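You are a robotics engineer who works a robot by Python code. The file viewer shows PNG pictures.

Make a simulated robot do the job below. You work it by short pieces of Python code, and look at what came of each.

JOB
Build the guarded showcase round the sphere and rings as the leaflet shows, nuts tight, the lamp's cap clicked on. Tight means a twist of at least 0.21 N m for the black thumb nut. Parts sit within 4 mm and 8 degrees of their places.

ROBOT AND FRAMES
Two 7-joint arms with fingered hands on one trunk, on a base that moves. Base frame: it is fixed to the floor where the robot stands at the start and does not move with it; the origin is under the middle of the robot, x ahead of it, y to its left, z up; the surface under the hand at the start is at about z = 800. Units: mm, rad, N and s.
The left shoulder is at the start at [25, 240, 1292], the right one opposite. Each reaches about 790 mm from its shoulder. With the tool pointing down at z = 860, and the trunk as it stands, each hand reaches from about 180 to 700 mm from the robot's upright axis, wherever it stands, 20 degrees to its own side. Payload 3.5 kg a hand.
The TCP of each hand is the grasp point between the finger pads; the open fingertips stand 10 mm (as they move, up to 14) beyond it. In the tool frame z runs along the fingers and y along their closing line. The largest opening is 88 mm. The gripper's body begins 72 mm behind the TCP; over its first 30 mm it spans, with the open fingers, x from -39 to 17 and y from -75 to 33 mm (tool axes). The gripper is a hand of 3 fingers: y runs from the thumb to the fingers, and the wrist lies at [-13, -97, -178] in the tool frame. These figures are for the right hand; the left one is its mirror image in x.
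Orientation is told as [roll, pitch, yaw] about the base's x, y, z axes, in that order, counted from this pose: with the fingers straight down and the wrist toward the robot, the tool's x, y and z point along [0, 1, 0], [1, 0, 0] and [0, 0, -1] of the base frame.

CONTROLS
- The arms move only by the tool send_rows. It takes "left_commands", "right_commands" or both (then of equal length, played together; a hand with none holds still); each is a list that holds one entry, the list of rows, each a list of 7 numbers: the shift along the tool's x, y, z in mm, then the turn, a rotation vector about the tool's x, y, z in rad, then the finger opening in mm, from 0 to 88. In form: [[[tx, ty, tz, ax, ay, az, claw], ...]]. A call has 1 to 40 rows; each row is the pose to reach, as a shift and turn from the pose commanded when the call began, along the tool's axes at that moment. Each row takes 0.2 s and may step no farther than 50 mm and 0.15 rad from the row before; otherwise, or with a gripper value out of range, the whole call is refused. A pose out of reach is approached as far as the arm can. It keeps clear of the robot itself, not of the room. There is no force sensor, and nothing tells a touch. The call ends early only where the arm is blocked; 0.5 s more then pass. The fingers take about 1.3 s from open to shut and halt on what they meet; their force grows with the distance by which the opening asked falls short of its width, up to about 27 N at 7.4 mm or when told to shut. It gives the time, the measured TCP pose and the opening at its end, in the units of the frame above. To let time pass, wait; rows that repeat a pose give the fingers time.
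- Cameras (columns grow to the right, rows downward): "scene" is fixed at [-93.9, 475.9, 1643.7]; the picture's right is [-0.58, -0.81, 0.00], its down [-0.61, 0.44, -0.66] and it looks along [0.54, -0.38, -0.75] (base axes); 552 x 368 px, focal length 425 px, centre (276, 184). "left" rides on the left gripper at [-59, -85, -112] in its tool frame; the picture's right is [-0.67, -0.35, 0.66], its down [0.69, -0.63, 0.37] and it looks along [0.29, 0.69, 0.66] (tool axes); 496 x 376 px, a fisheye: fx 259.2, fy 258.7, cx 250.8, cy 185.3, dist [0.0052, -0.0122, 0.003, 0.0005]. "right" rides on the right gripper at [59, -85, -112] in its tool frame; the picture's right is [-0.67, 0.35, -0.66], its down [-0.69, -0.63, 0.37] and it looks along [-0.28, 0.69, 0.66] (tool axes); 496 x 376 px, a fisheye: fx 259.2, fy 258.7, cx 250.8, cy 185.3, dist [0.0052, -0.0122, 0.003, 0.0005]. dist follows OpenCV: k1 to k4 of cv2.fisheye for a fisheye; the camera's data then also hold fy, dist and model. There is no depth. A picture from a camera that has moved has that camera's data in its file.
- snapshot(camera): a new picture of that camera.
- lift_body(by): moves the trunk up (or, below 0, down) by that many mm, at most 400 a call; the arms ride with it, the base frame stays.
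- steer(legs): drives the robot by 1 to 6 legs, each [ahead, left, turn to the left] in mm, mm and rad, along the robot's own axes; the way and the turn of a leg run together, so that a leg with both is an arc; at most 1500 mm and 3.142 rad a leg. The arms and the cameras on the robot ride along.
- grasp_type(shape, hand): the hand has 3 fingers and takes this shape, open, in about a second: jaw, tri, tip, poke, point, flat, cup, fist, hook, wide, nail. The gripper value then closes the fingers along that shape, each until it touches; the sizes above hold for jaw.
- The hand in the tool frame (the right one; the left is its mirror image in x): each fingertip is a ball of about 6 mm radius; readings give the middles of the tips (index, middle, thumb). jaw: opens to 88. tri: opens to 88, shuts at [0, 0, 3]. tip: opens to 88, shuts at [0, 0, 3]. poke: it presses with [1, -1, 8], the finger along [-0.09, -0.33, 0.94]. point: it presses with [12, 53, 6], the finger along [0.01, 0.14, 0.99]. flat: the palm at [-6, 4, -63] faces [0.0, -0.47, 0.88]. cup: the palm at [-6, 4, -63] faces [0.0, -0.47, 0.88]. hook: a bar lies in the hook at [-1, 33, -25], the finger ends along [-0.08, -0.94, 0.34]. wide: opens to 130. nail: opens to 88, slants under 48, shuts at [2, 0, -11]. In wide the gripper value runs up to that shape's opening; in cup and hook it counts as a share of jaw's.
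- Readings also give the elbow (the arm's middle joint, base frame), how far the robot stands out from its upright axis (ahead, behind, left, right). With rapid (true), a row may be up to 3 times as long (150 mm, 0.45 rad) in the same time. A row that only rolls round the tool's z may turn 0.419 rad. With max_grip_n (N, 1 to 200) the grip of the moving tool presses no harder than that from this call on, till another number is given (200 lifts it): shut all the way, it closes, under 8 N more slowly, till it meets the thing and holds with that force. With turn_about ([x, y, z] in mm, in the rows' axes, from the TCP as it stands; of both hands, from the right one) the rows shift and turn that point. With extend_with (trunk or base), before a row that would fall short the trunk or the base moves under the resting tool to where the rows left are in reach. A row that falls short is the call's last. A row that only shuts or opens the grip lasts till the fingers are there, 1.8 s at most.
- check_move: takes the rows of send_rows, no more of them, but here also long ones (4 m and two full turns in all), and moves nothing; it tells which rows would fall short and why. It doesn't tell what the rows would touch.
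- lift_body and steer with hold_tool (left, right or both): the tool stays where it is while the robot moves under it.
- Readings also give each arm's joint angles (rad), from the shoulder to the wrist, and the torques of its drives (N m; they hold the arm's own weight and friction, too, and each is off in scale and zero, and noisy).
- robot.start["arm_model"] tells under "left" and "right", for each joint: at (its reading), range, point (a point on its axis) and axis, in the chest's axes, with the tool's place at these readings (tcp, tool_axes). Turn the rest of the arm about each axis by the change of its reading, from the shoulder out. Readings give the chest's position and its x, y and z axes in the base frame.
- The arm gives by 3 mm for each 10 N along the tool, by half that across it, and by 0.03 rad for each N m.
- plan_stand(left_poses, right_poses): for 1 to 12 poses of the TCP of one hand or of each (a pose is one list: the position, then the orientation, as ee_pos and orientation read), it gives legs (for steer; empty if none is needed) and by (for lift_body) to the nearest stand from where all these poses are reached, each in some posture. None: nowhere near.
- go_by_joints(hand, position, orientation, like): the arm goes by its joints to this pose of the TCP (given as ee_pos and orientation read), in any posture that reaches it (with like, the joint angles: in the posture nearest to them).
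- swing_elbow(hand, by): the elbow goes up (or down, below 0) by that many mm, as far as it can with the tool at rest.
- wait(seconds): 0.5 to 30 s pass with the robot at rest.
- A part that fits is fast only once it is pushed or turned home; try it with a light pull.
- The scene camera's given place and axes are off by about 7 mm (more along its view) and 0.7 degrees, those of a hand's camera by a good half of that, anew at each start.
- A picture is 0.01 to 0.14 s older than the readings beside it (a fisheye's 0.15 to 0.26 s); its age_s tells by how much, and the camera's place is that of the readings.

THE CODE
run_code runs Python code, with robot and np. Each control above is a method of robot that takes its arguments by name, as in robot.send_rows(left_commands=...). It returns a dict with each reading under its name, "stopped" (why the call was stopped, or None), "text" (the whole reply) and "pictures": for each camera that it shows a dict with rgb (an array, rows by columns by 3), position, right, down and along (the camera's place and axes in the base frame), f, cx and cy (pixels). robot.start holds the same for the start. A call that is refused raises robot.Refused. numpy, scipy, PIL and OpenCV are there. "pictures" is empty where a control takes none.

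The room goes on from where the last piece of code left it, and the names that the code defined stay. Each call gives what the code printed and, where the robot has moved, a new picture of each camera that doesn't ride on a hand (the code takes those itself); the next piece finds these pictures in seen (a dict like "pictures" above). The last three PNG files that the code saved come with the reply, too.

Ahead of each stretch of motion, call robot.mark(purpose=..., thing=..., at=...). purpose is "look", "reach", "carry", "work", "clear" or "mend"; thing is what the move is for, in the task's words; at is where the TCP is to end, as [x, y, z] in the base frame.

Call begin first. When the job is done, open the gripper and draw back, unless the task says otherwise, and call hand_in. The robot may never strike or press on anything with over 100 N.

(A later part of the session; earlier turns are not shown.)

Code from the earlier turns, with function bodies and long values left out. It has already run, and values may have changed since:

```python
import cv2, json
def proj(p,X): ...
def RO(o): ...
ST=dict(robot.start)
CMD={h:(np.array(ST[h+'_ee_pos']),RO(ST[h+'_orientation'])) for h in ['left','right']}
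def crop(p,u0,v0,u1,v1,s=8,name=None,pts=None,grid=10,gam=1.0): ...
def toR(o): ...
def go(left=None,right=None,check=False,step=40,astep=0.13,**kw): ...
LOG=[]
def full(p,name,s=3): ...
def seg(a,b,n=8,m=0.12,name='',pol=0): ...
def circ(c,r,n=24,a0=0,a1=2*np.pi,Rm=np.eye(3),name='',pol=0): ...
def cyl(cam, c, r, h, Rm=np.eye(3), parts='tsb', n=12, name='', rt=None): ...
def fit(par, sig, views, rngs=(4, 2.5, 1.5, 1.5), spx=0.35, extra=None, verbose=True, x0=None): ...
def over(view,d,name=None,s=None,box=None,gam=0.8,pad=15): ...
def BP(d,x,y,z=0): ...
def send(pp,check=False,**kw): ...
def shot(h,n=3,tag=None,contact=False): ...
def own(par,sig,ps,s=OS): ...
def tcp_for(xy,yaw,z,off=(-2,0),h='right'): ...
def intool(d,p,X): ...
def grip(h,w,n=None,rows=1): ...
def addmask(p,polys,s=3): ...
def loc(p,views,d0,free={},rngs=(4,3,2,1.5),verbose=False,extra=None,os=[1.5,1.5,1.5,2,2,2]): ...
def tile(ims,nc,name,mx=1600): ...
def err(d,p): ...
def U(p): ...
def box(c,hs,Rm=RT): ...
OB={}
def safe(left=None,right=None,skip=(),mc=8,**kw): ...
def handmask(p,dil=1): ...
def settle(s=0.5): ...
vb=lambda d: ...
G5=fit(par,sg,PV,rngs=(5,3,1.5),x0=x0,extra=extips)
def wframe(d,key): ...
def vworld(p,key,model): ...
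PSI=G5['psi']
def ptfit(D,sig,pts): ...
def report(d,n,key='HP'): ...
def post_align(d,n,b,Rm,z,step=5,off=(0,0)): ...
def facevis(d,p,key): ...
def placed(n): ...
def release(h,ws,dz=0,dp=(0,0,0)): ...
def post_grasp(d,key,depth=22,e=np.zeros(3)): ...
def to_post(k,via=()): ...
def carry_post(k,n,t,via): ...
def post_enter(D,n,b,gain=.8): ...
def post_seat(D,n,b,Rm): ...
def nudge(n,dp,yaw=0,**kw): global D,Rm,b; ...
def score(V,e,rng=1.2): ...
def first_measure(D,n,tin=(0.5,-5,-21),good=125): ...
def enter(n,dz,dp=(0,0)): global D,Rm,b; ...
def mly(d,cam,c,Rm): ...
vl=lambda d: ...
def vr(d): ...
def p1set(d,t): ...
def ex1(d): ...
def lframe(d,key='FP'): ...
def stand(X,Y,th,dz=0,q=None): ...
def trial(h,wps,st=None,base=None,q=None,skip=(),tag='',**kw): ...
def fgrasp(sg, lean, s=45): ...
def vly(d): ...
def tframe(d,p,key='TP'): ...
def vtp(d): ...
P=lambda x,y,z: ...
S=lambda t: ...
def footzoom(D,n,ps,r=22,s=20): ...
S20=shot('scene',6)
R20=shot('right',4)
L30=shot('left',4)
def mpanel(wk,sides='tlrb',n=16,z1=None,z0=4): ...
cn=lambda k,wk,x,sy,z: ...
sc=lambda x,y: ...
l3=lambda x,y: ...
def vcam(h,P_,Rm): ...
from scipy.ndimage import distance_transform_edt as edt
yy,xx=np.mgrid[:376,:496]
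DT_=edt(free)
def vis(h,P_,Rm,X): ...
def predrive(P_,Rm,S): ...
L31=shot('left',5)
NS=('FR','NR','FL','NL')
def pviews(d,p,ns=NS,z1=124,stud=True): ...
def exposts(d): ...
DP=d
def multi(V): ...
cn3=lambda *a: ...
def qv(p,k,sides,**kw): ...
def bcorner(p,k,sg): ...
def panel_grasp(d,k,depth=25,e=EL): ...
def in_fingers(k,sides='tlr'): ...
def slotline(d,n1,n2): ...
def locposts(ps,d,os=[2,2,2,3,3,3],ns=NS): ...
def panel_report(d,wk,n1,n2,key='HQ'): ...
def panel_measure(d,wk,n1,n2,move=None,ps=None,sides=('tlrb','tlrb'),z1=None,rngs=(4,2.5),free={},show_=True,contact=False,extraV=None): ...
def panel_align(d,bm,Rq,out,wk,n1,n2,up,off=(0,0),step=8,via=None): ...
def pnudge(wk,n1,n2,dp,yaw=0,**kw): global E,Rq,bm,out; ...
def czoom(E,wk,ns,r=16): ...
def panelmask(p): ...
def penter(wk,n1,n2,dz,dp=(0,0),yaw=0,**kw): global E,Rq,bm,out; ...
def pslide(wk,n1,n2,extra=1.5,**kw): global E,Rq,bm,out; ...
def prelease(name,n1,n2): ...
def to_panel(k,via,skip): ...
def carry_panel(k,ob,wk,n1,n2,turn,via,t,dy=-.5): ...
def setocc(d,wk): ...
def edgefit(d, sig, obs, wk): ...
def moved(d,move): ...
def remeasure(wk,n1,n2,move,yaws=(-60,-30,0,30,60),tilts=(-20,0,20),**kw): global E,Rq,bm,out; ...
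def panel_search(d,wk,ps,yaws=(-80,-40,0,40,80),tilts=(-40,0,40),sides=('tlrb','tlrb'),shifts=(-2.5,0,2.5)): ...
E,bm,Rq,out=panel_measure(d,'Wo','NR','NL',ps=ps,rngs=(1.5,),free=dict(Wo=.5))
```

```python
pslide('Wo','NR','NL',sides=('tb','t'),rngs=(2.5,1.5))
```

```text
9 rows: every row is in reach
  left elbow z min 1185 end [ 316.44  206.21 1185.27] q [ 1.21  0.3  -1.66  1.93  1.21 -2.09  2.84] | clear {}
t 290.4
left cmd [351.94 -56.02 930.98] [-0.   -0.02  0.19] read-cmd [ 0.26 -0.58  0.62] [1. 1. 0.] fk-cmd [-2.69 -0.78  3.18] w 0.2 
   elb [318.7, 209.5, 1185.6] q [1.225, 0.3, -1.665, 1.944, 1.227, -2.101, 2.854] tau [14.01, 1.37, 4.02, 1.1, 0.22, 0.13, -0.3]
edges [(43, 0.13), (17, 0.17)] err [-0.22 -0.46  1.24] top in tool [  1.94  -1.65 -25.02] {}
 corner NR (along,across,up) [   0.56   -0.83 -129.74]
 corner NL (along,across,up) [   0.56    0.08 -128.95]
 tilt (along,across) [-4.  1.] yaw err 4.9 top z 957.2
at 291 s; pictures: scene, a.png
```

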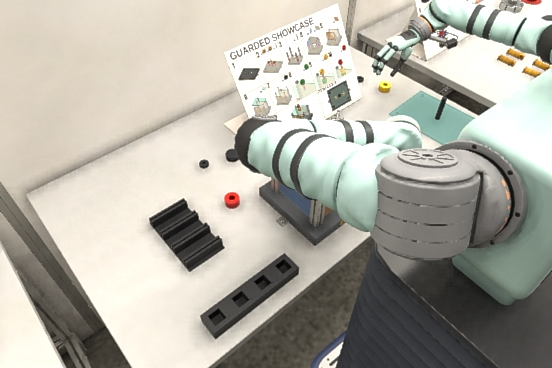

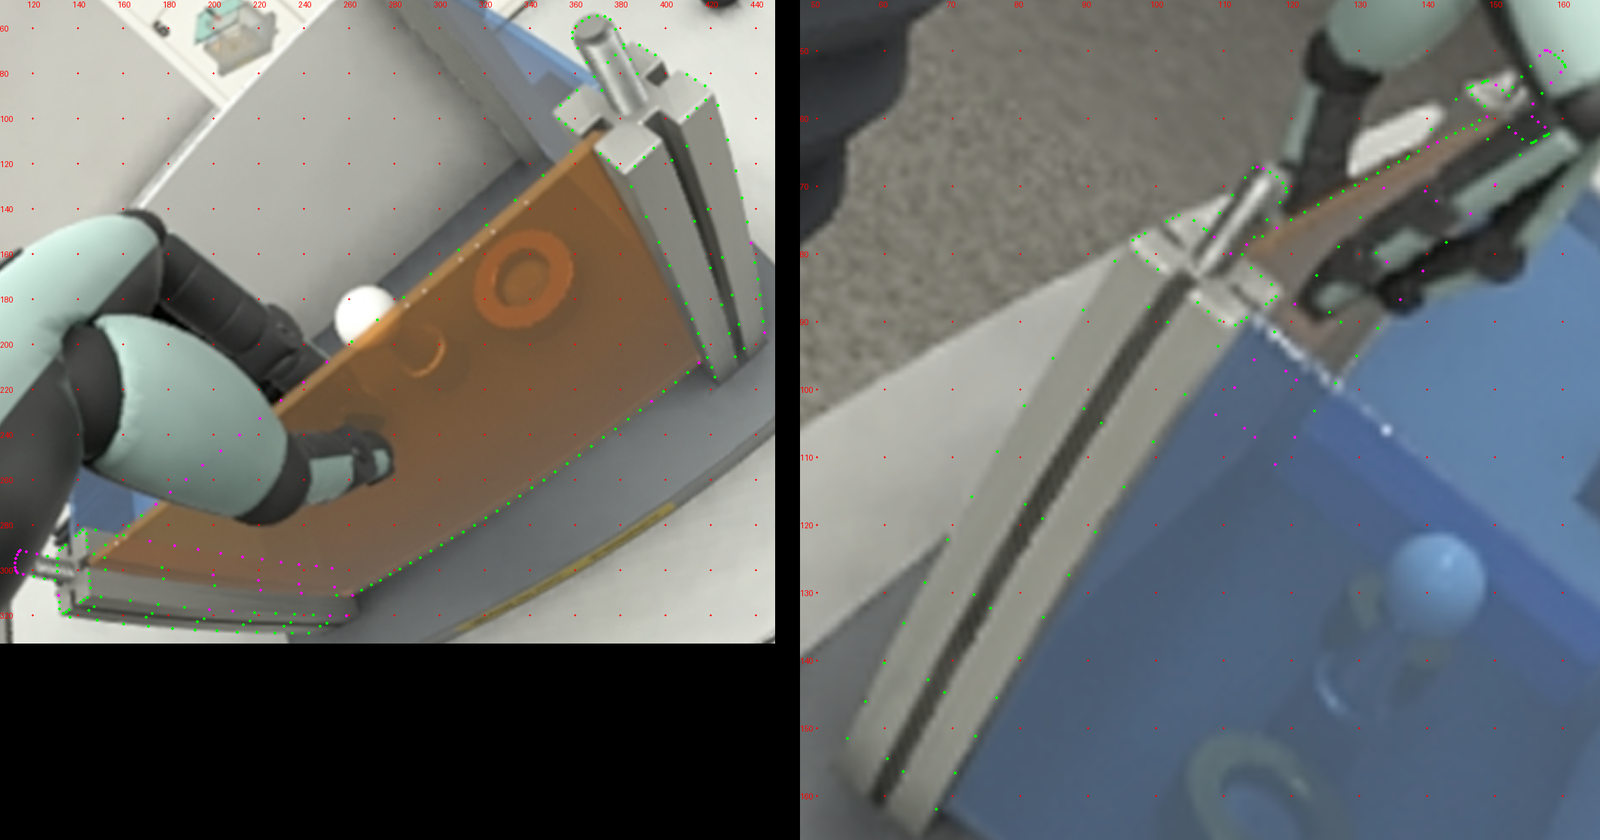

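```python
prelease('front','NR','NL')
ids=[(p['id'],p['h'],np.round(p['position'])) for p in LOG if p['h']=='right' and p['position'][1]<-380 and p['id']<100]
print(ids[:40])
for p in LOG:
    if p['h']=='left' and abs(p['cmd'][0][2]-1090)<.5 and p['cmd'][0][1]<-140:LR=p;break
print(LR['id'])
tile([crop(S20,380,80,500,160,8),crop(LR,225,80,345,200,7)],2,'a.png')
```

```text
opening 14.0 [[-4.0, 11.0, 4.1], [9.4, 13.5, 3.0], [0.4, -17.7, 3.0]]
[(20, 'right', array([ 727., -445.,  975.])), (21, 'right', array([ 753., -445.,  925.])), (22, 'right', array([ 711., -483.,  998.])), (56, 'right', array([ 453., -421., 1112.])), (60, 'right', array([ 453., -422., 1112.])), (62, 'right', array([ 453., -422., 1112.])), (64, 'right', array([ 453., -422., 1112.])), (66, 'right', array([ 453., -422., 1112.])), (68, 'right', array([ 453., -422., 1112.])), (70, 'right', array([ 452., -422., 1112.])), (72, 'right', array([ 452., -422., 1112.])), (74, 'right', array([ 453., -422., 1112.])), (77, 'right', array([ 453., -422., 1112.])), (79, 'right', array([ 453., -422., 1112.])), (81, 'right', array([ 453., -422., 1112.])), (83, 'right', array([ 453., -422., 1112.])), (85, 'right', array([ 453., -422., 1111.])), (87, 'right', array([ 453., -422., 1111.])), (89, 'right', array([ 453., -422., 1111.])), (91, 'right', array([ 453., -422., 1111.])), (93, 'right', array([ 453., -422., 1111.])), (95, 'right', array([ 453., -422., 1111.])), (97, 'right', array([ 453., -422., 1111.])), (99, 'right', array([ 453., -422., 1111.]))]
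192
at 292 s; pictures: scene, a.png
```

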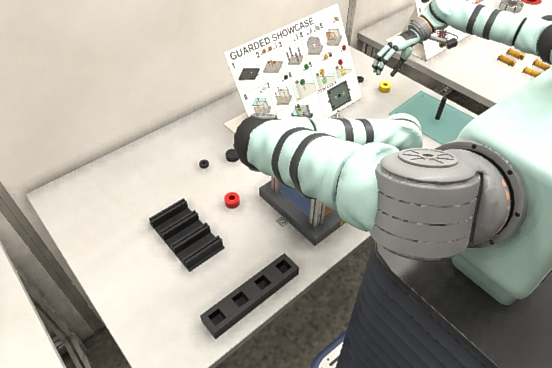

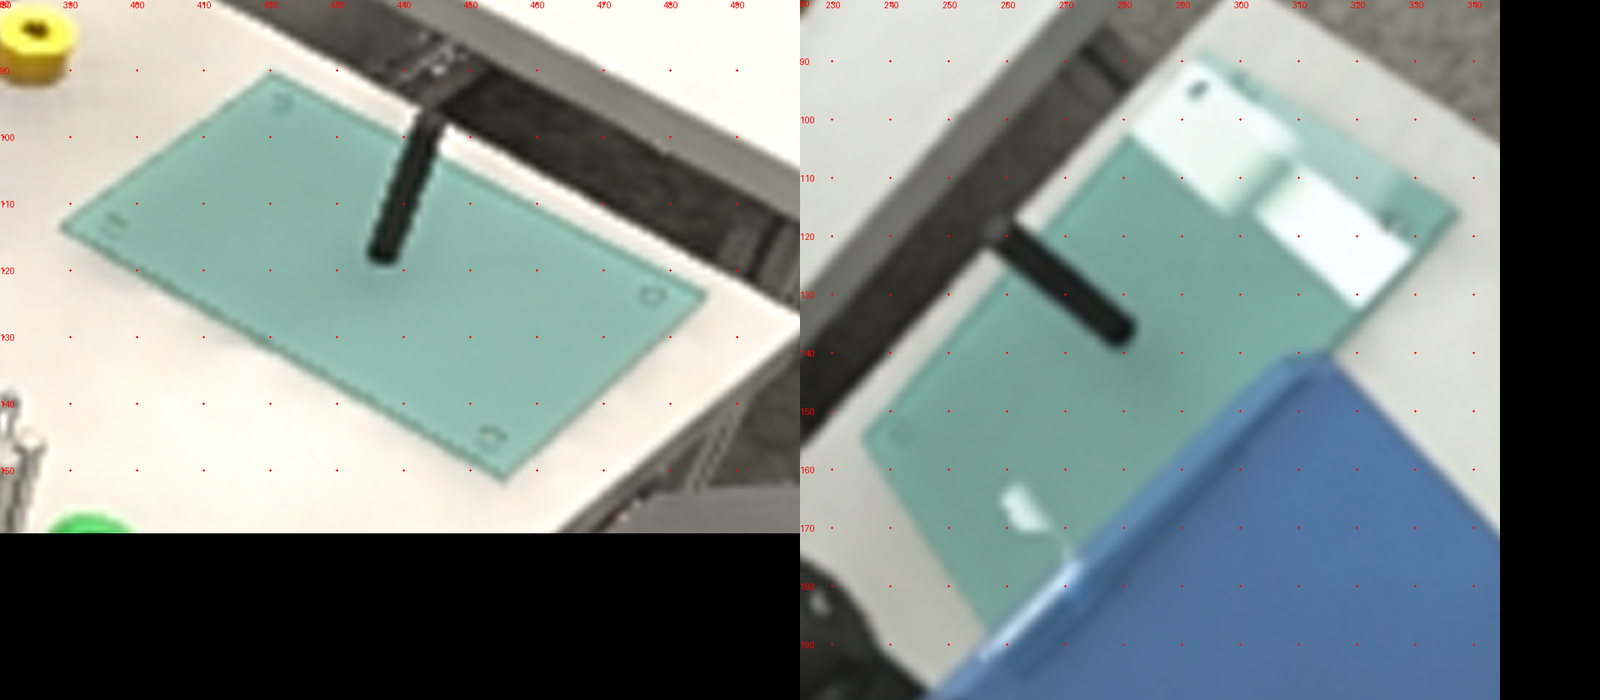

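```python
d=dict(E);d.update(RF=np.array([447,-525,803.]),RF_a=np.array([0,0,-1571.]),RA=85.,RB=115.,Rt=3.,Rh=4.7,Rr=6.,Rs=75.,Rx=70.,Ry=100.)
def RP(sx,sy,z=0,hole_=False,key='RF'):return lambda d:wframe(d,key)[0]+wframe(d,key)[1]@np.array([sx*(d['Rx'] if hole_ else d['RA']),sy*(d['Ry'] if hole_ else d['RB']),z*d['Rs']])
s8=lambda x,y:(380+x/1600*1800/8-.5,80+y/1600*1800/8-.5);l7=lambda x,y:(225+(x-800)/1600*1920/7-.5,80+y/1600*1920/7-.5)
s8=lambda x,y:(380+x/800*120-.5,80+y/800*120-.5);l7=lambda x,y:(225+(x-800)/700*120-.5,80+y/700*120-.5)
# local x -> -v, local y -> +u
pts=[(S20,s8(272,70),RP(1,1)),(S20,s8(709,293),RP(1,-1)),(S20,s8(504,478),RP(-1,-1)),(S20,s8(57,225),RP(-1,1)),(S20,s8(282,103),RP(1,1,0,1)),(S20,s8(652,295),RP(1,-1,0,1)),(S20,s8(493,435),RP(-1,-1,0,1)),(S20,s8(115,223),RP(-1,1,0,1)),(S20,s8(382,257),RP(0,0)),(S20,s8(433,108),RP(0,0,1)),
(LR,l7(858,436),RP(1,1)),(LR,l7(1200,48),RP(1,-1)),(LR,l7(1462,214),RP(-1,-1)),(LR,l7(900,431),RP(1,1,0,1)),(LR,l7(1198,90),RP(1,-1,0,1)),(LR,l7(1118,331),RP(0,0)),(LR,l7(998,235),RP(0,0,1)),(R20,l3(402,1010),RP(-1,1)),(R20,l3(347,1040),RP(-1,1,0,1)),(L30,l3(678,154),RP(0,0)),(L30,l3(596,183),RP(0,0,1))]
d=ptfit(d,dict(RF=[15,15,1.5],RF_a=[.1,.1,200],RA=4,RB=4,Rs=8,Rx=2,Ry=2),pts);print({k:np.round(d[k],1) for k in('RF','RF_a','RA','RB','Rs','Rx','Ry')},U(d['RF']))
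def mroof(parts='ohs',stem='sb'):
    def m(d,cam,c,Rm):
        T=lambda x,y,z:c+Rm@np.array([x,y,z],float);o=[];cs=[(1,1),(-1,1),(-1,-1),(1,-1)];cl=Rm.T@(LOG[cam['id']]['position']-d.get('_c',c))
        face=[cl[1]>115,cl[0]<-85,cl[1]<-115,cl[0]>85]
        if 'o' in parts:
            for i in range(4):
                a_,b_=cs[i],cs[(i+1)%4];z=-d['Rt'] if face[i] else 0;o.append(seg(T(a_[0]*d['RA'],a_[1]*d['RB'],z),T(b_[0]*d['RA'],b_[1]*d['RB'],z),24,.03))
        if 'h' in parts:
            for sx,sy in cs:o.append(circ(T(sx*d['Rx'],sy*d['Ry'],0),d['Rh'],12,Rm=Rm))
        if 's' in parts:o+=cyl(cam,c,d['Rr'],d['Rs'],Rm,parts=stem,n=14)
        for c_ in o:c_.own='RF'
        return o
    return m
d['_c']=d['RF'];V=[vworld(S20,'RF',mroof('os')),vworld(LR,'RF',mroof('os')),vworld(R20,'RF',mroof('oh')),vworld(L30,'RF',mroof('s'))]
addmask(LR,[[(940,415),(660,660),(900,900),(1200,680)]])
d=fit(d,dict(RF=[3,3,1],RF_a=[.1,.1,20],RA=2,RB=2,Rt=1,Rr=1,Rh=1,Rx=1,Ry=1),V,rngs=(2,1.5));DR=d
tile([over(V[0],d),over(V[1],d),over(V[2],d,box=(80,315,150,376)),over(V[3],d)],2,'a.png')
```

```text
pt resid [ 0.7  0.2  0.2  0.2 -0.1 -0.1  0.6 -0.   0.4  0.   0.1 -0.1 -0.4  0.1  0.3  0.3 -0.1  0.3 -0.2  2.  -0.2  0.4  0.3  0.  -1.1 -0.7 -0.5 -0.1 -0.1
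  0.4  0.4  0.6 -0.6 -0.5  0.3 -0.6  0.3  0.4  0.4 -0.7 -0.6  0.2]
{'RF': array([ 445.7, -529.9,  803.4]), 'RF_a': array([   -0.,     0., -1529.]), 'RA': np.float64(89.2), 'RB': np.float64(118.2), 'Rs': np.float64(78.9), 'Rx': np.float64(69.8), 'Ry': np.float64(100.1)} [ 395.22 -568.51  803.36]
n/med px [(123, 0.11), (101, 0.22), (35, 0.1), (28, 0.25)]
  RF [ 444.88 -528.43  805.6 ] ± [0.12 0.25 0.28]
  RF_a [   -0.       0.   -1527.51] ± [0.1 0.1 1.4]
  RA 87.4 ± 0.25
  RB 118.72 ± 0.13
  Rt 6.6 ± 0.39
  Rr 6.87 ± 0.14
  Rh 4.06 ± 0.12
  Rx 69.27 ± 0.29
  Ry 99.61 ± 0.2
at 292 s; pictures: a.png
```

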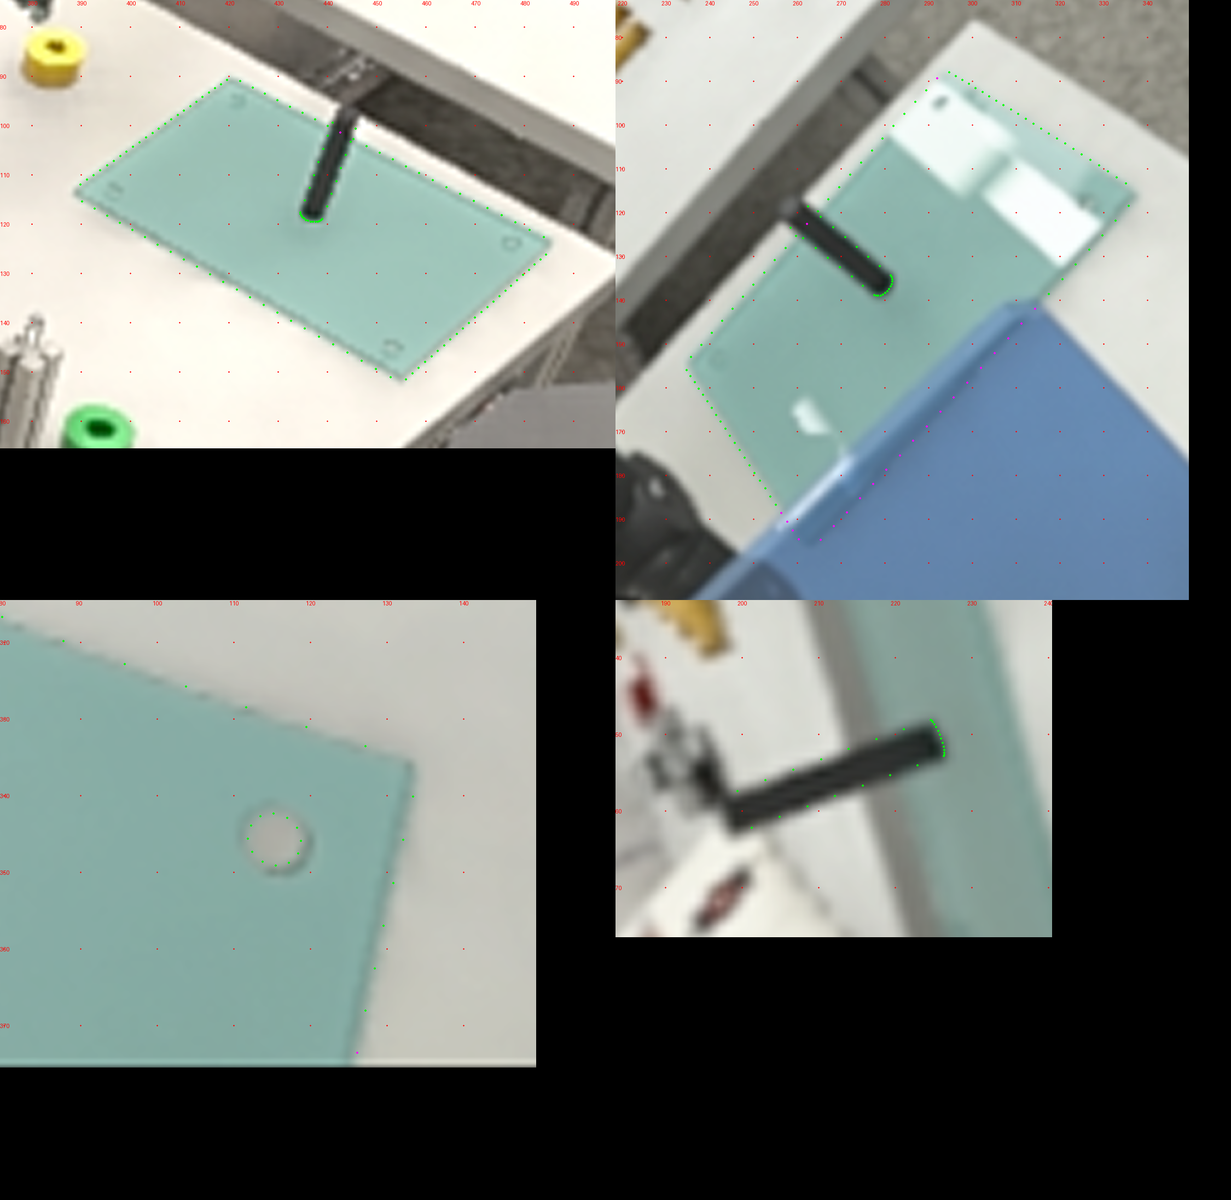

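```python
DR.update(RF=np.array([445.2,-529,803.6]),Rt=4.,Rh=5.,Rx=70.1,Ry=100.,RA=88.,RB=118.,Rr=6.9,Rs=78.)
mskL=cv2.dilate(L31['mask'].astype(np.uint8),np.ones((13,13),np.uint8))>0
free=~mskL&(np.hypot(xx-250.8,yy-185.3)<275);free[:4]=free[-4:]=False;free[:,:4]=free[:,-4:]=False;DTL=edt(free);DTR=DT_
def vis(h,P_,Rm,X):
    uv=proj(vcam(h,P_,Rm),X);ins=(uv[:,0]>0)&(uv[:,0]<495)&(uv[:,1]>0)&(uv[:,1]<375)
    return np.where(ins,(DTL if h=='left' else DTR)[np.clip(uv[:,1],0,375).astype(int),np.clip(uv[:,0],0,495).astype(int)],-1),uv
keys=np.array([BP(G5,a_*88,b_*118,z) for a_ in(1,-1) for b_ in(1,-1) for z in(130,165)]+[BP(G5,a_*105,135,0) for a_ in(1,-1)]+[BP(G5,0,0,230)])
res=[]
for x in(420,460,500):
 for y in(170,200):
  for z in(1000,1040):
   for yaw in np.arange(-1.7,-.6,.1):
    for pit in(0,-.15,-.3,-.45):
     for rol in(-.15,0,.15):
        Rm=RO([rol,pit,yaw]);m,uv=vis('left',np.array([x,y,z]),Rm,keys);res.append((np.minimum(m,20).sum(),m.min(),x,y,z,round(yaw,1),pit,rol))
res.sort(reverse=True)
for r in res[:14]:print(np.round(r,2))
```

```text
[ 220.     27.2   500.    200.   1040.     -1.6    -0.3     0.15]
[ 220.     27.2   500.    200.   1000.     -1.4    -0.3    -0.15]
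[ 220.     27.02  500.    200.   1040.     -1.5    -0.3     0.  ]
[ 220.     26.87  500.    200.   1040.     -1.4    -0.3    -0.15]
[ 220.     26.17  500.    200.   1040.     -1.4    -0.15   -0.15]
[ 220.     26.08  500.    200.   1000.     -1.5    -0.45    0.  ]
[ 220.     26.    500.    200.   1040.     -1.5    -0.15    0.  ]
[ 220.     26.    500.    170.   1040.     -1.3    -0.15   -0.15]
[ 220.     24.08  500.    200.   1000.     -1.4    -0.45   -0.15]
[ 220.     24.    500.    200.   1040.     -1.5    -0.3     0.15]
[ 220.     24.    500.    200.   1000.     -1.3    -0.3    -0.15]
[ 220.     23.    500.    200.   1040.     -1.3    -0.15   -0.15]
[ 220.     23.    500.    200.   1040.     -1.3    -0.3    -0.15]
[ 220.    22.   500.   200.  1040.    -1.4   -0.3    0. ]
at 292 s; pictures: none, as the robot has not moved
```

```python
OB['stem']=box(DR['RF']+[0,0,39],[7,7,39]);OB['roofT']=(DR['RF']-[0,0,2],np.array([88,118,2.]),wframe(DR,'RF')[1])
p0,Rm0=CMD['left'];LEYE=(np.array([500,195,1025.]),RO([0,-.28,-1.47]))
wl=[(p0+[0,0,30],Rm0,26,20),(p0+[4,4,72],Rm0,30,35),((430,90,1030),PSI-.7,40),(LEYE[0],LEYE[1],44)]
yG=-0.05;gR=tcp_for(DR['RF'][:2],yG,843,off=(-2,-1));wr=[(gR+[0,0,95],yG,36)]
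robot.mark(purpose='reach',thing='roof, by its stem',at=gR.tolist())
trial('left',wl,skip=('front',));trial('right',wr+[(gR,yG)],skip=('stem',))
safe(left=wl,right=wr,skip=('front',),mc=5);settle()
R22=shot('right',5);L32=shot('left',6);handmask(R22);handmask(L32);full(R22,'a.png');full(L32,'b.png')
```

```text
17 rows; max err 0.3 at 3 sw 311 502 margins [1.62 0.72 0.92 0.29 0.12 0.65 0.09] maxstep 0.55
  left elbow z min 1196 end [ 230.15  413.   1239.66] q [ 1.01  1.06 -1.14  1.3   2.75 -1.23 -1.14] | clear {}
 16 rows; max err 0.4 at 14 sw 424 503 margins [1.37 1.   1.7  0.78 0.27 1.46 1.99] maxstep 0.37
  right elbow z min 1173 end [ 120.12 -566.86 1191.65] q [ 0.22  1.28 -0.81  1.48  0.89 -0.44  0.85] | clear {}
17 rows: every row is in reach
  left elbow z min 1196 end [ 230.15  413.   1239.66] q [ 1.01  1.06 -1.14  1.3   2.75 -1.23 -1.14] | clear {}
  right elbow z min 1173 end [ 110.44 -585.29 1267.93] q [ 0.23  1.54 -0.76  1.73  1.07 -0.54  0.91] | clear {}
t 296.7
left cmd [ 500.  195. 1025.] [ 0.   -0.28 -1.47] read-cmd [-2.2 -0.5 -1.3] [3. 2. 3.] fk-cmd [-2.83  0.18  0.91] w 43.4 
   elb [227.6, 418.7, 1236.5] q [0.979, 1.065, -1.089, 1.325, 2.704, -1.239, -1.098] tau [18.72, 5.9, 5.95, 0.52, 0.52, 0.21, -0.26]
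right cmd [ 446.3  -527.05  938.  ] [ 0.    0.   -0.05] read-cmd [0.4  1.75 0.1 ] [-0. -2. -1.] fk-cmd [-1.57  0.89  0.18] w 36.4 
   elb [107.3, -584.9, 1266.9] q [0.209, 1.539, -0.73, 1.735, 1.065, -0.546, 0.909] tau [5.12, 12.25, 5.21, -0.15, -0.07, 0.26, 0.04]
at 297 s; pictures: scene, a.png, b.png
```

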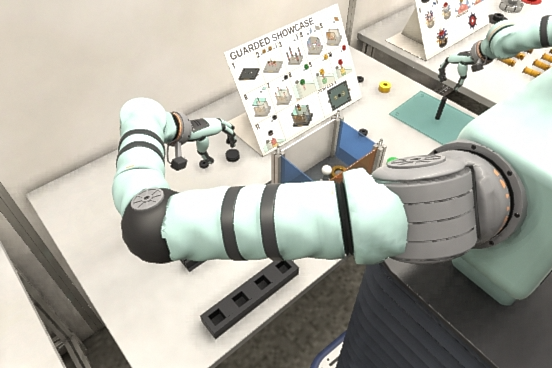

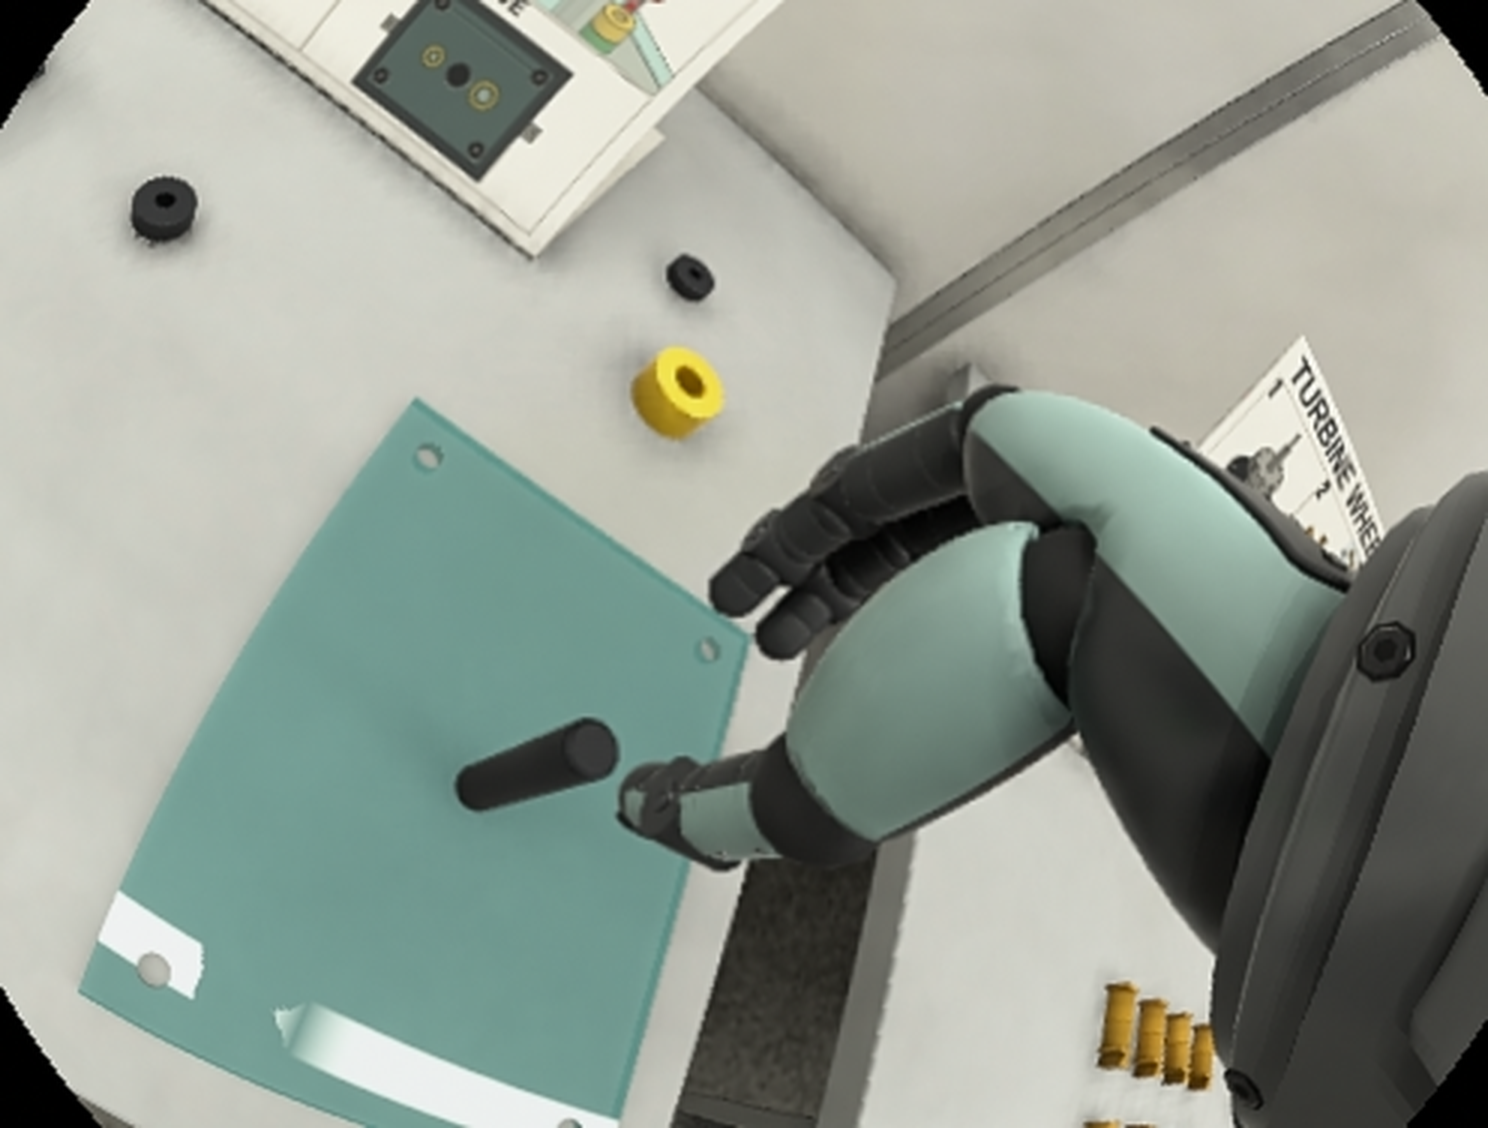

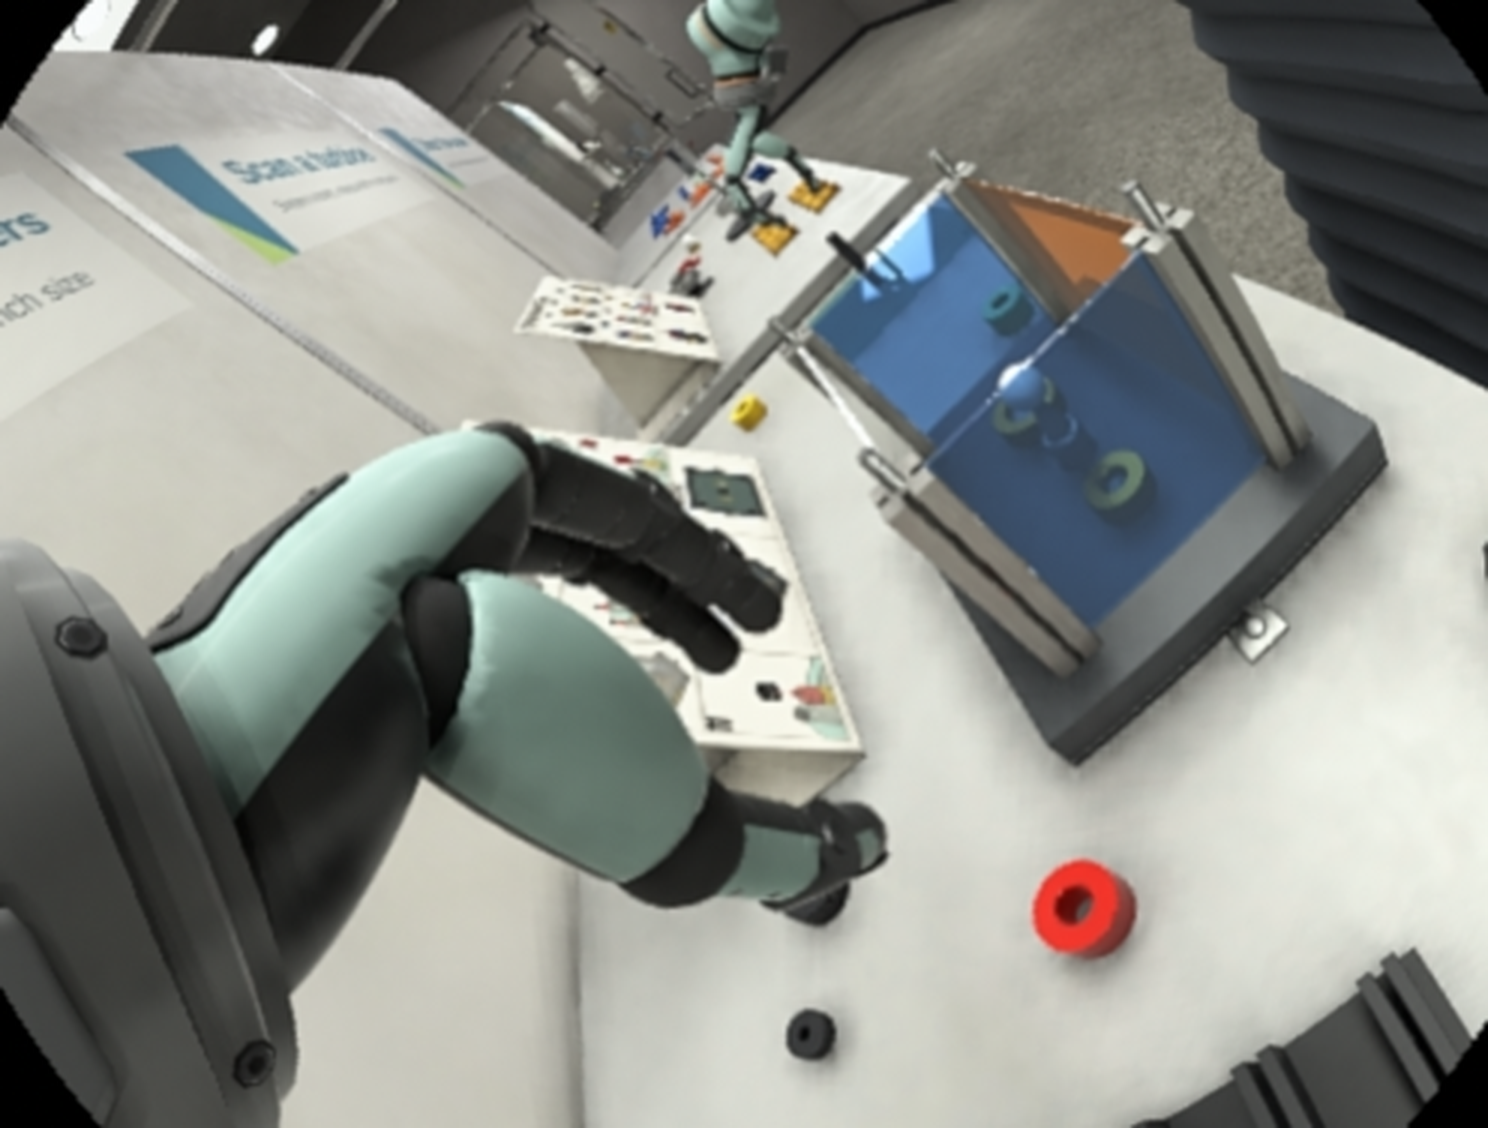

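```python
d=dict(DR);d['_c']=d['RF'];k='o%d'%R22['id'];d[k]=np.zeros(6)
d=ptfit(d,{k:[3,3,2,3,3,8]},[(R22,l3(415,398),RP(-1,1)),(R22,l3(749,636),RP(1,1)),(R22,l3(428,456),RP(-1,1,0,1)),(R22,l3(707,648),RP(1,1,0,1)),(R22,l3(154,969),RP(-1,-1,0,1)),(R22,l3(590,747),RP(0,0,1))]);print(d[k])
V=[vworld(R22,'RF',mroof('ohs','fsb')),vworld(S20,'RF',mroof('s')),vworld(LR,'RF',mroof('s')),vworld(L30,'RF',mroof('s'))]
x0=dict(d);s=dict(RF=[2,2,.7],RF_a=[.1,.1,20],RA=2,RB=2,Rt=1,Rr=.5,Rh=.7,Rs=2,Rx=.2,Ry=.2);own(d,s,[R22],[2,2,1.5,3,3,4])
d=fit(d,s,V,rngs=(2.5,1.5,1.2),x0=x0);DR=d;print(err(d,R22));over(V[0],d,'a.png')
tile([crop(R22,130,140,156,166,24),crop(R22,38,310,64,336,24),crop(R22,145,232,210,275,10)],3,'b.png')
```

```text
pt resid [-0.5 -0.  -0.1 -0.   0.1 -0.1  0.6  0.3  0.1 -0.3 -0.1  0.2]
[-0.99  0.18 -0.35 -0.57 -0.99 -6.05]
n/med px [(154, 0.07), (28, 0.25), (28, 0.23), (27, 0.16)]
  RF [ 445.31 -529.32  805.71] ± [0.23 0.51 0.31]
  RF_a [   -0.01     0.   -1524.17] ± [0.1 0.1 3.9]
  RA 88.06 ± 0.17
  RB 118.11 ± 0.22
  Rt 4.0 ± 1.0
  Rr 7.68 ± 0.07
  Rh 5.16 ± 0.08
  Rs 77.78 ± 0.43
  Rx 69.84 ± 0.14
  Ry 100.12 ± 0.17
  o245 [-0.5  -0.72 -0.15 -0.09 -0.64 -0.49] ± [0.49 0.65 0.56 1.29 1.32 3.85]
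[-0.22 -0.   -0.83]
at 297 s; pictures: a.png, b.png
```

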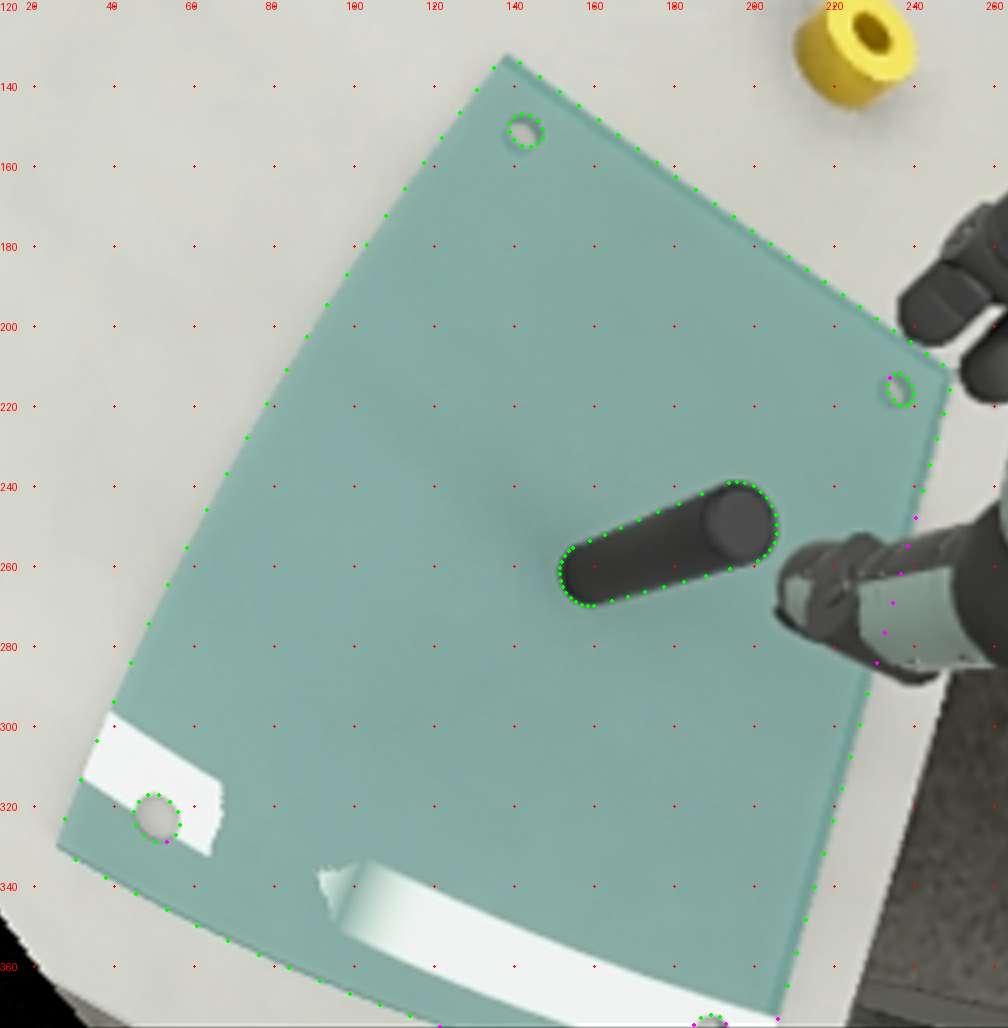

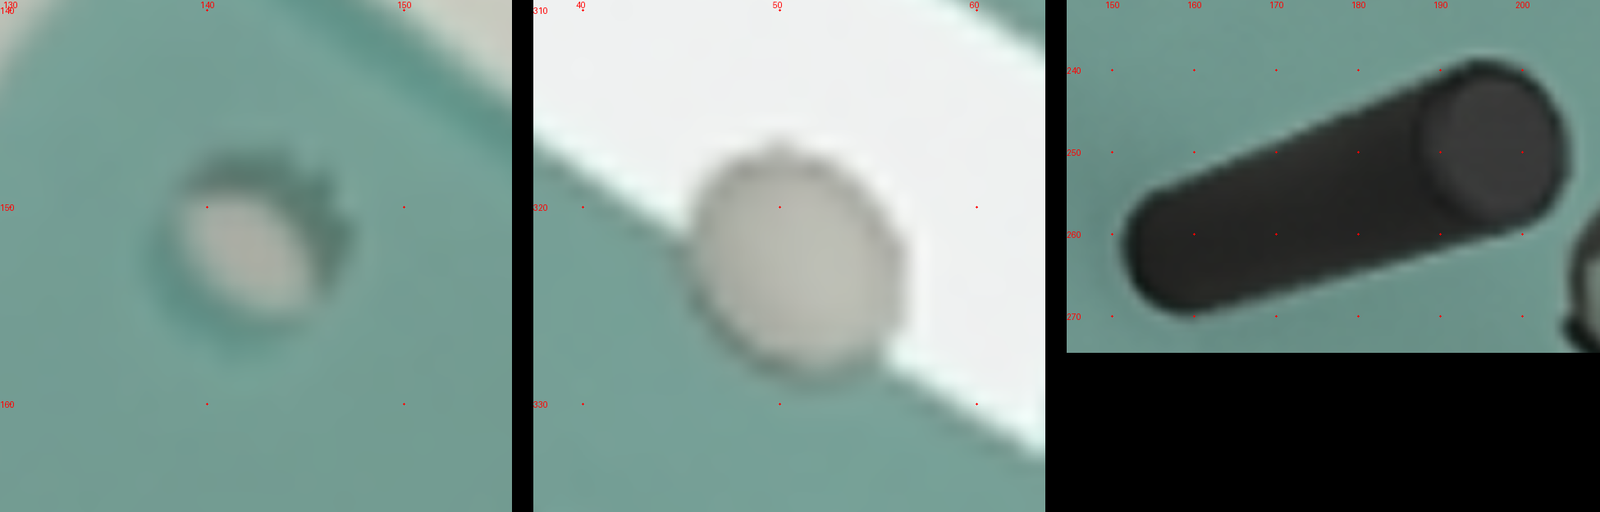

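```python
DR['Rt']=5.5;eR=err(DR,R22)
gR=tcp_for(DR['RF'][:2],yG,850,off=(-2,-1))-eR*[1,1,0]
safe(right=[(gR+[0,0,45],yG,36,30),(gR,yG,34,20)],skip=('stem',),mc=3);settle()
p=shot('right',4);handmask(p);d=dict(DR);v=vworld(p,'RF',mroof('ohs','sb'));d=loc(p,[v],d,os=[2,2,1.5,3,3,4],rngs=(4,2.5,1.5))
t=intool(d,p,d['RF']);print('roof centre in tool',t);over(v,d,'a.png')
```

```text
5 rows: every row is in reach
  right elbow z min 1194 end [ 117.32 -567.44 1194.41] q [ 0.21  1.3  -0.78  1.5   0.92 -0.46  0.82] | clear {}
t 299.3
right cmd [ 446.63 -527.37  850.  ] [ 0.    0.   -0.05] read-cmd [1.67 0.57 1.  ] [-0. -2. -1.] fk-cmd [-0.45  0.18  1.11] w 32.6 
   elb [114.2, -565.9, 1194.1] q [0.201, 1.297, -0.771, 1.506, 0.913, -0.459, 0.831] tau [4.83, 12.51, 4.74, 0.89, -0.08, 0.32, 0.05]
roof centre in tool [-0.77 -0.84 44.44]
at 300 s; pictures: scene, a.png
```

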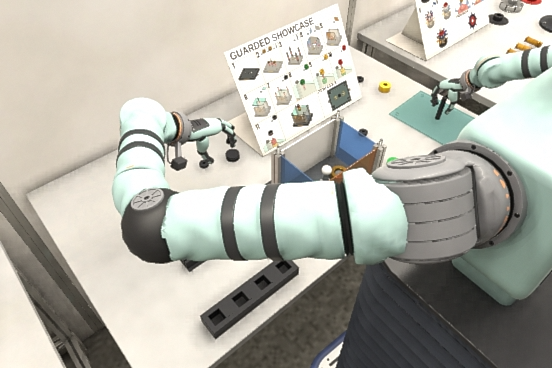

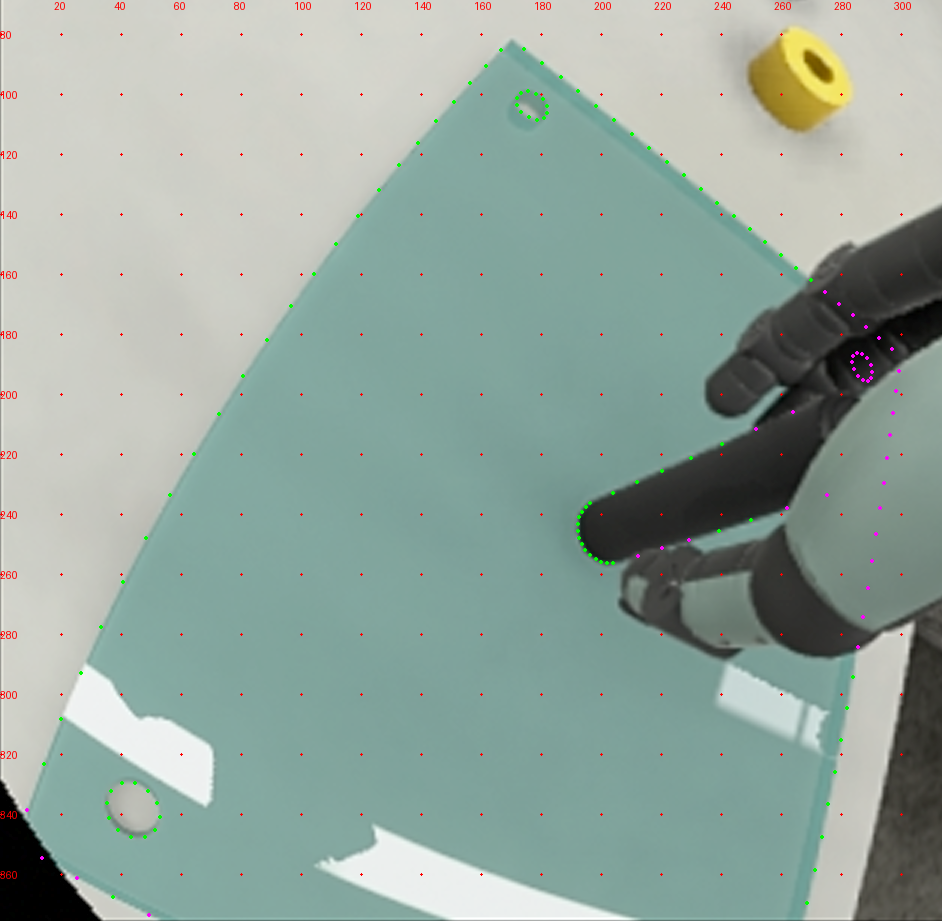

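```python
p0,Rm0=CMD['right']
send({'right':[(p0+Rm0@[1.1,0,0],Rm0,26.)]},max_grip_n=11);grip('right',0,11)
p0,Rm0=CMD['right'];OB.pop('stem');OB.pop('roofT')
robot.mark(purpose='carry',thing='roof',at=BP(G5,0,0,181).tolist())
go(right=[(p0+[0,0,30],Rm0,0,10)]);settle();print(ST['right_fingertips'])
p=shot('right',4);handmask(p);d=dict(DR);d['RF']=d['RF']+[0,0,29];d['_c']=d['RF'];d['o%d'%p['id']]=np.zeros(6);v=vworld(p,'RF',mroof('ohs','sb'))
def roof_search(d,V,yaws=(-100,-50,0,50,100),tilts=(-40,0,40),hgt=45):
    c,Rq=wframe(d,'RF');g=c+Rq[:,2]*hgt;C=[]
    for yw in yaws:
        for t1 in tilts:
            for t2 in tilts:
                e=dict(d);e['RF_a']=d['RF_a']+[t1,t2,yw];e['RF']=g-wframe(e,'RF')[1][:,2]*hgt;C.append((score(V,e,3),e))
    C.sort(key=lambda x:-x[0]);best=None
    for s0,e in C[:8]:
        e=fit(e,dict(RF=3,RF_a=[40,40,60]),V,rngs=(6,4,2.5,1.5),verbose=False);sc=score(V,e)
        if best is None or sc>best[0]:best=(sc,e)
    print('score',round(best[0]));return best[1]
d=roof_search(d,[v]);print(d['RF_a'],intool(d,p,d['RF']));over(v,d,'a.png');DR2=d;pRf=p
```

```text
grip right 12.3 [[4.7, 8.8, 3.2], [-8.5, 9.2, 3.3], [0.2, -13.2, 1.8]]
t 303.3
right cmd [ 446.68 -526.27  880.  ] [ 0.    0.   -0.05] read-cmd [-0.08  0.37  0.5 ] [-0. -2. -1.] fk-cmd [-0.77  0.16  1.08] w 11.3 
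   elb [112.2, -573.7, 1219.9] q [0.192, 1.377, -0.745, 1.6, 0.949, -0.504, 0.874] tau [5.72, 13.64, 5.83, 1.1, -0.09, 0.54, 0.07]
[[4.7, 8.8, 3.2], [-10.1, 8.6, 3.5], [-0.3, -12.4, 1.8]]
score 80
[   -2.94     7.9  -1564.65] [-1.51 -1.03 44.96]
at 304 s; pictures: scene, a.png
```

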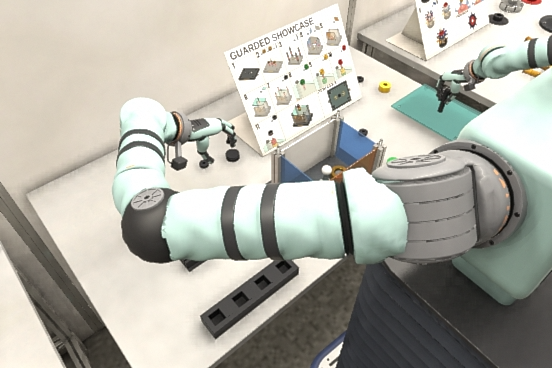

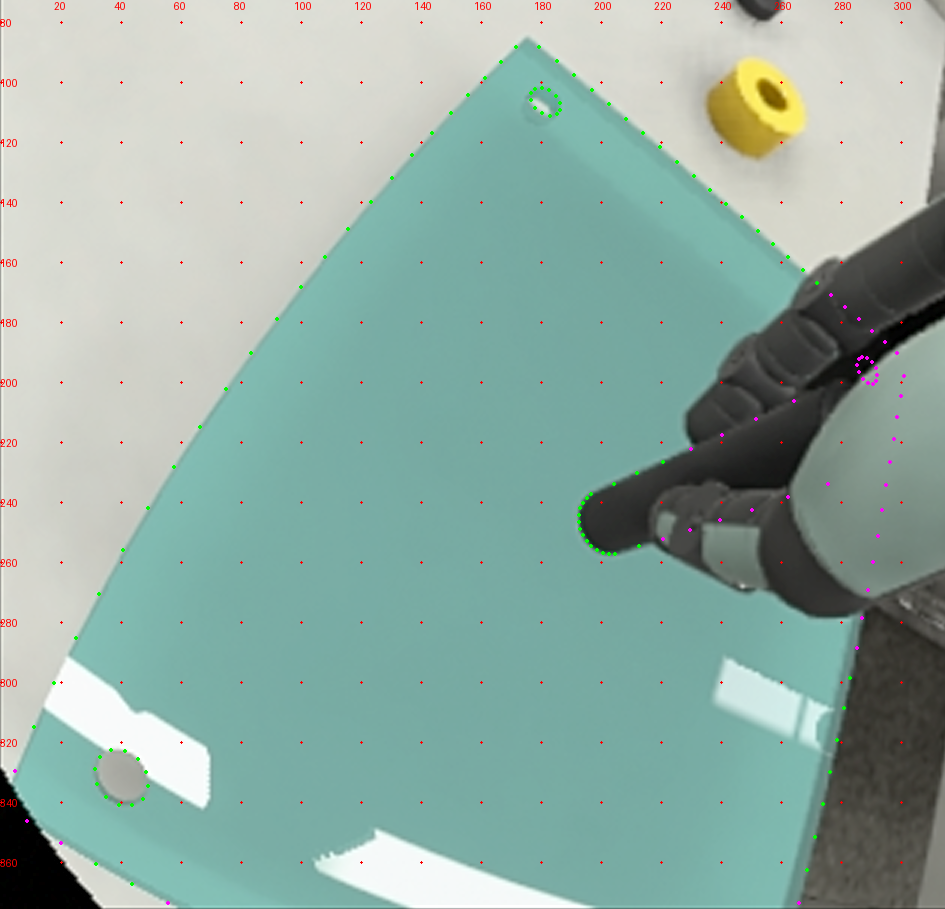

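```python
cT=np.mean([DP['T'+n] for n in NS],0);yT=np.mean([slotline(DP,'NR','FR')[1],slotline(DP,'NL','FL')[1],slotline(DP,'FR','FL')[1]-np.pi/2,slotline(DP,'NR','NL')[1]-np.pi/2]);print(cT,yT-PSI)
tR=intool(DR2,pRf,DR2['RF']);yH=yG+1.5647+(yT-PSI)
g=cT+[0,0,20+10+5.5]-toR(yH)@tR
wps=[((446,-500,975),yG+.15,0,35),((436,-410,1048),yG+.55,0,35),((424,-200,1052),yH-.22,0,35),(g+[0,-10,4],yH,0,30),(g,yH,0,15)]
safe(right=wps,astep=.1,mc=5);settle(0.8);print(ST['right_fingertips'])
pr=shot('right',5);pl=shot('left',5);handmask(pr);handmask(pl);full(pr,'a.png');full(pl,'b.png')
```

```text
[418.61 -48.59 958.97] 0.0009532017666818993
22 rows: every row is in reach
  right elbow z min 1199 end [ 317.95 -411.05 1198.65] q [ 1.04  0.74 -1.04  1.86  1.74 -1.22  0.07] | clear {}
t 309.4
right cmd [ 417.16  -47.47 1039.42] [0.   0.   1.52] read-cmd [0.94 0.67 0.08] [3. 2. 1.] fk-cmd [-2.2  -0.19  2.41] w 11.3 
   elb [318.2, -413.6, 1203.4] q [1.052, 0.752, -1.049, 1.873, 1.747, -1.199, 0.068] tau [12.76, 4.44, 6.85, 2.22, 0.22, 0.51, 0.09]
[[4.7, 8.8, 3.2], [-10.1, 8.6, 3.5], [0.7, -11.6, 1.2]]
at 310 s; pictures: scene, a.png, b.png
```

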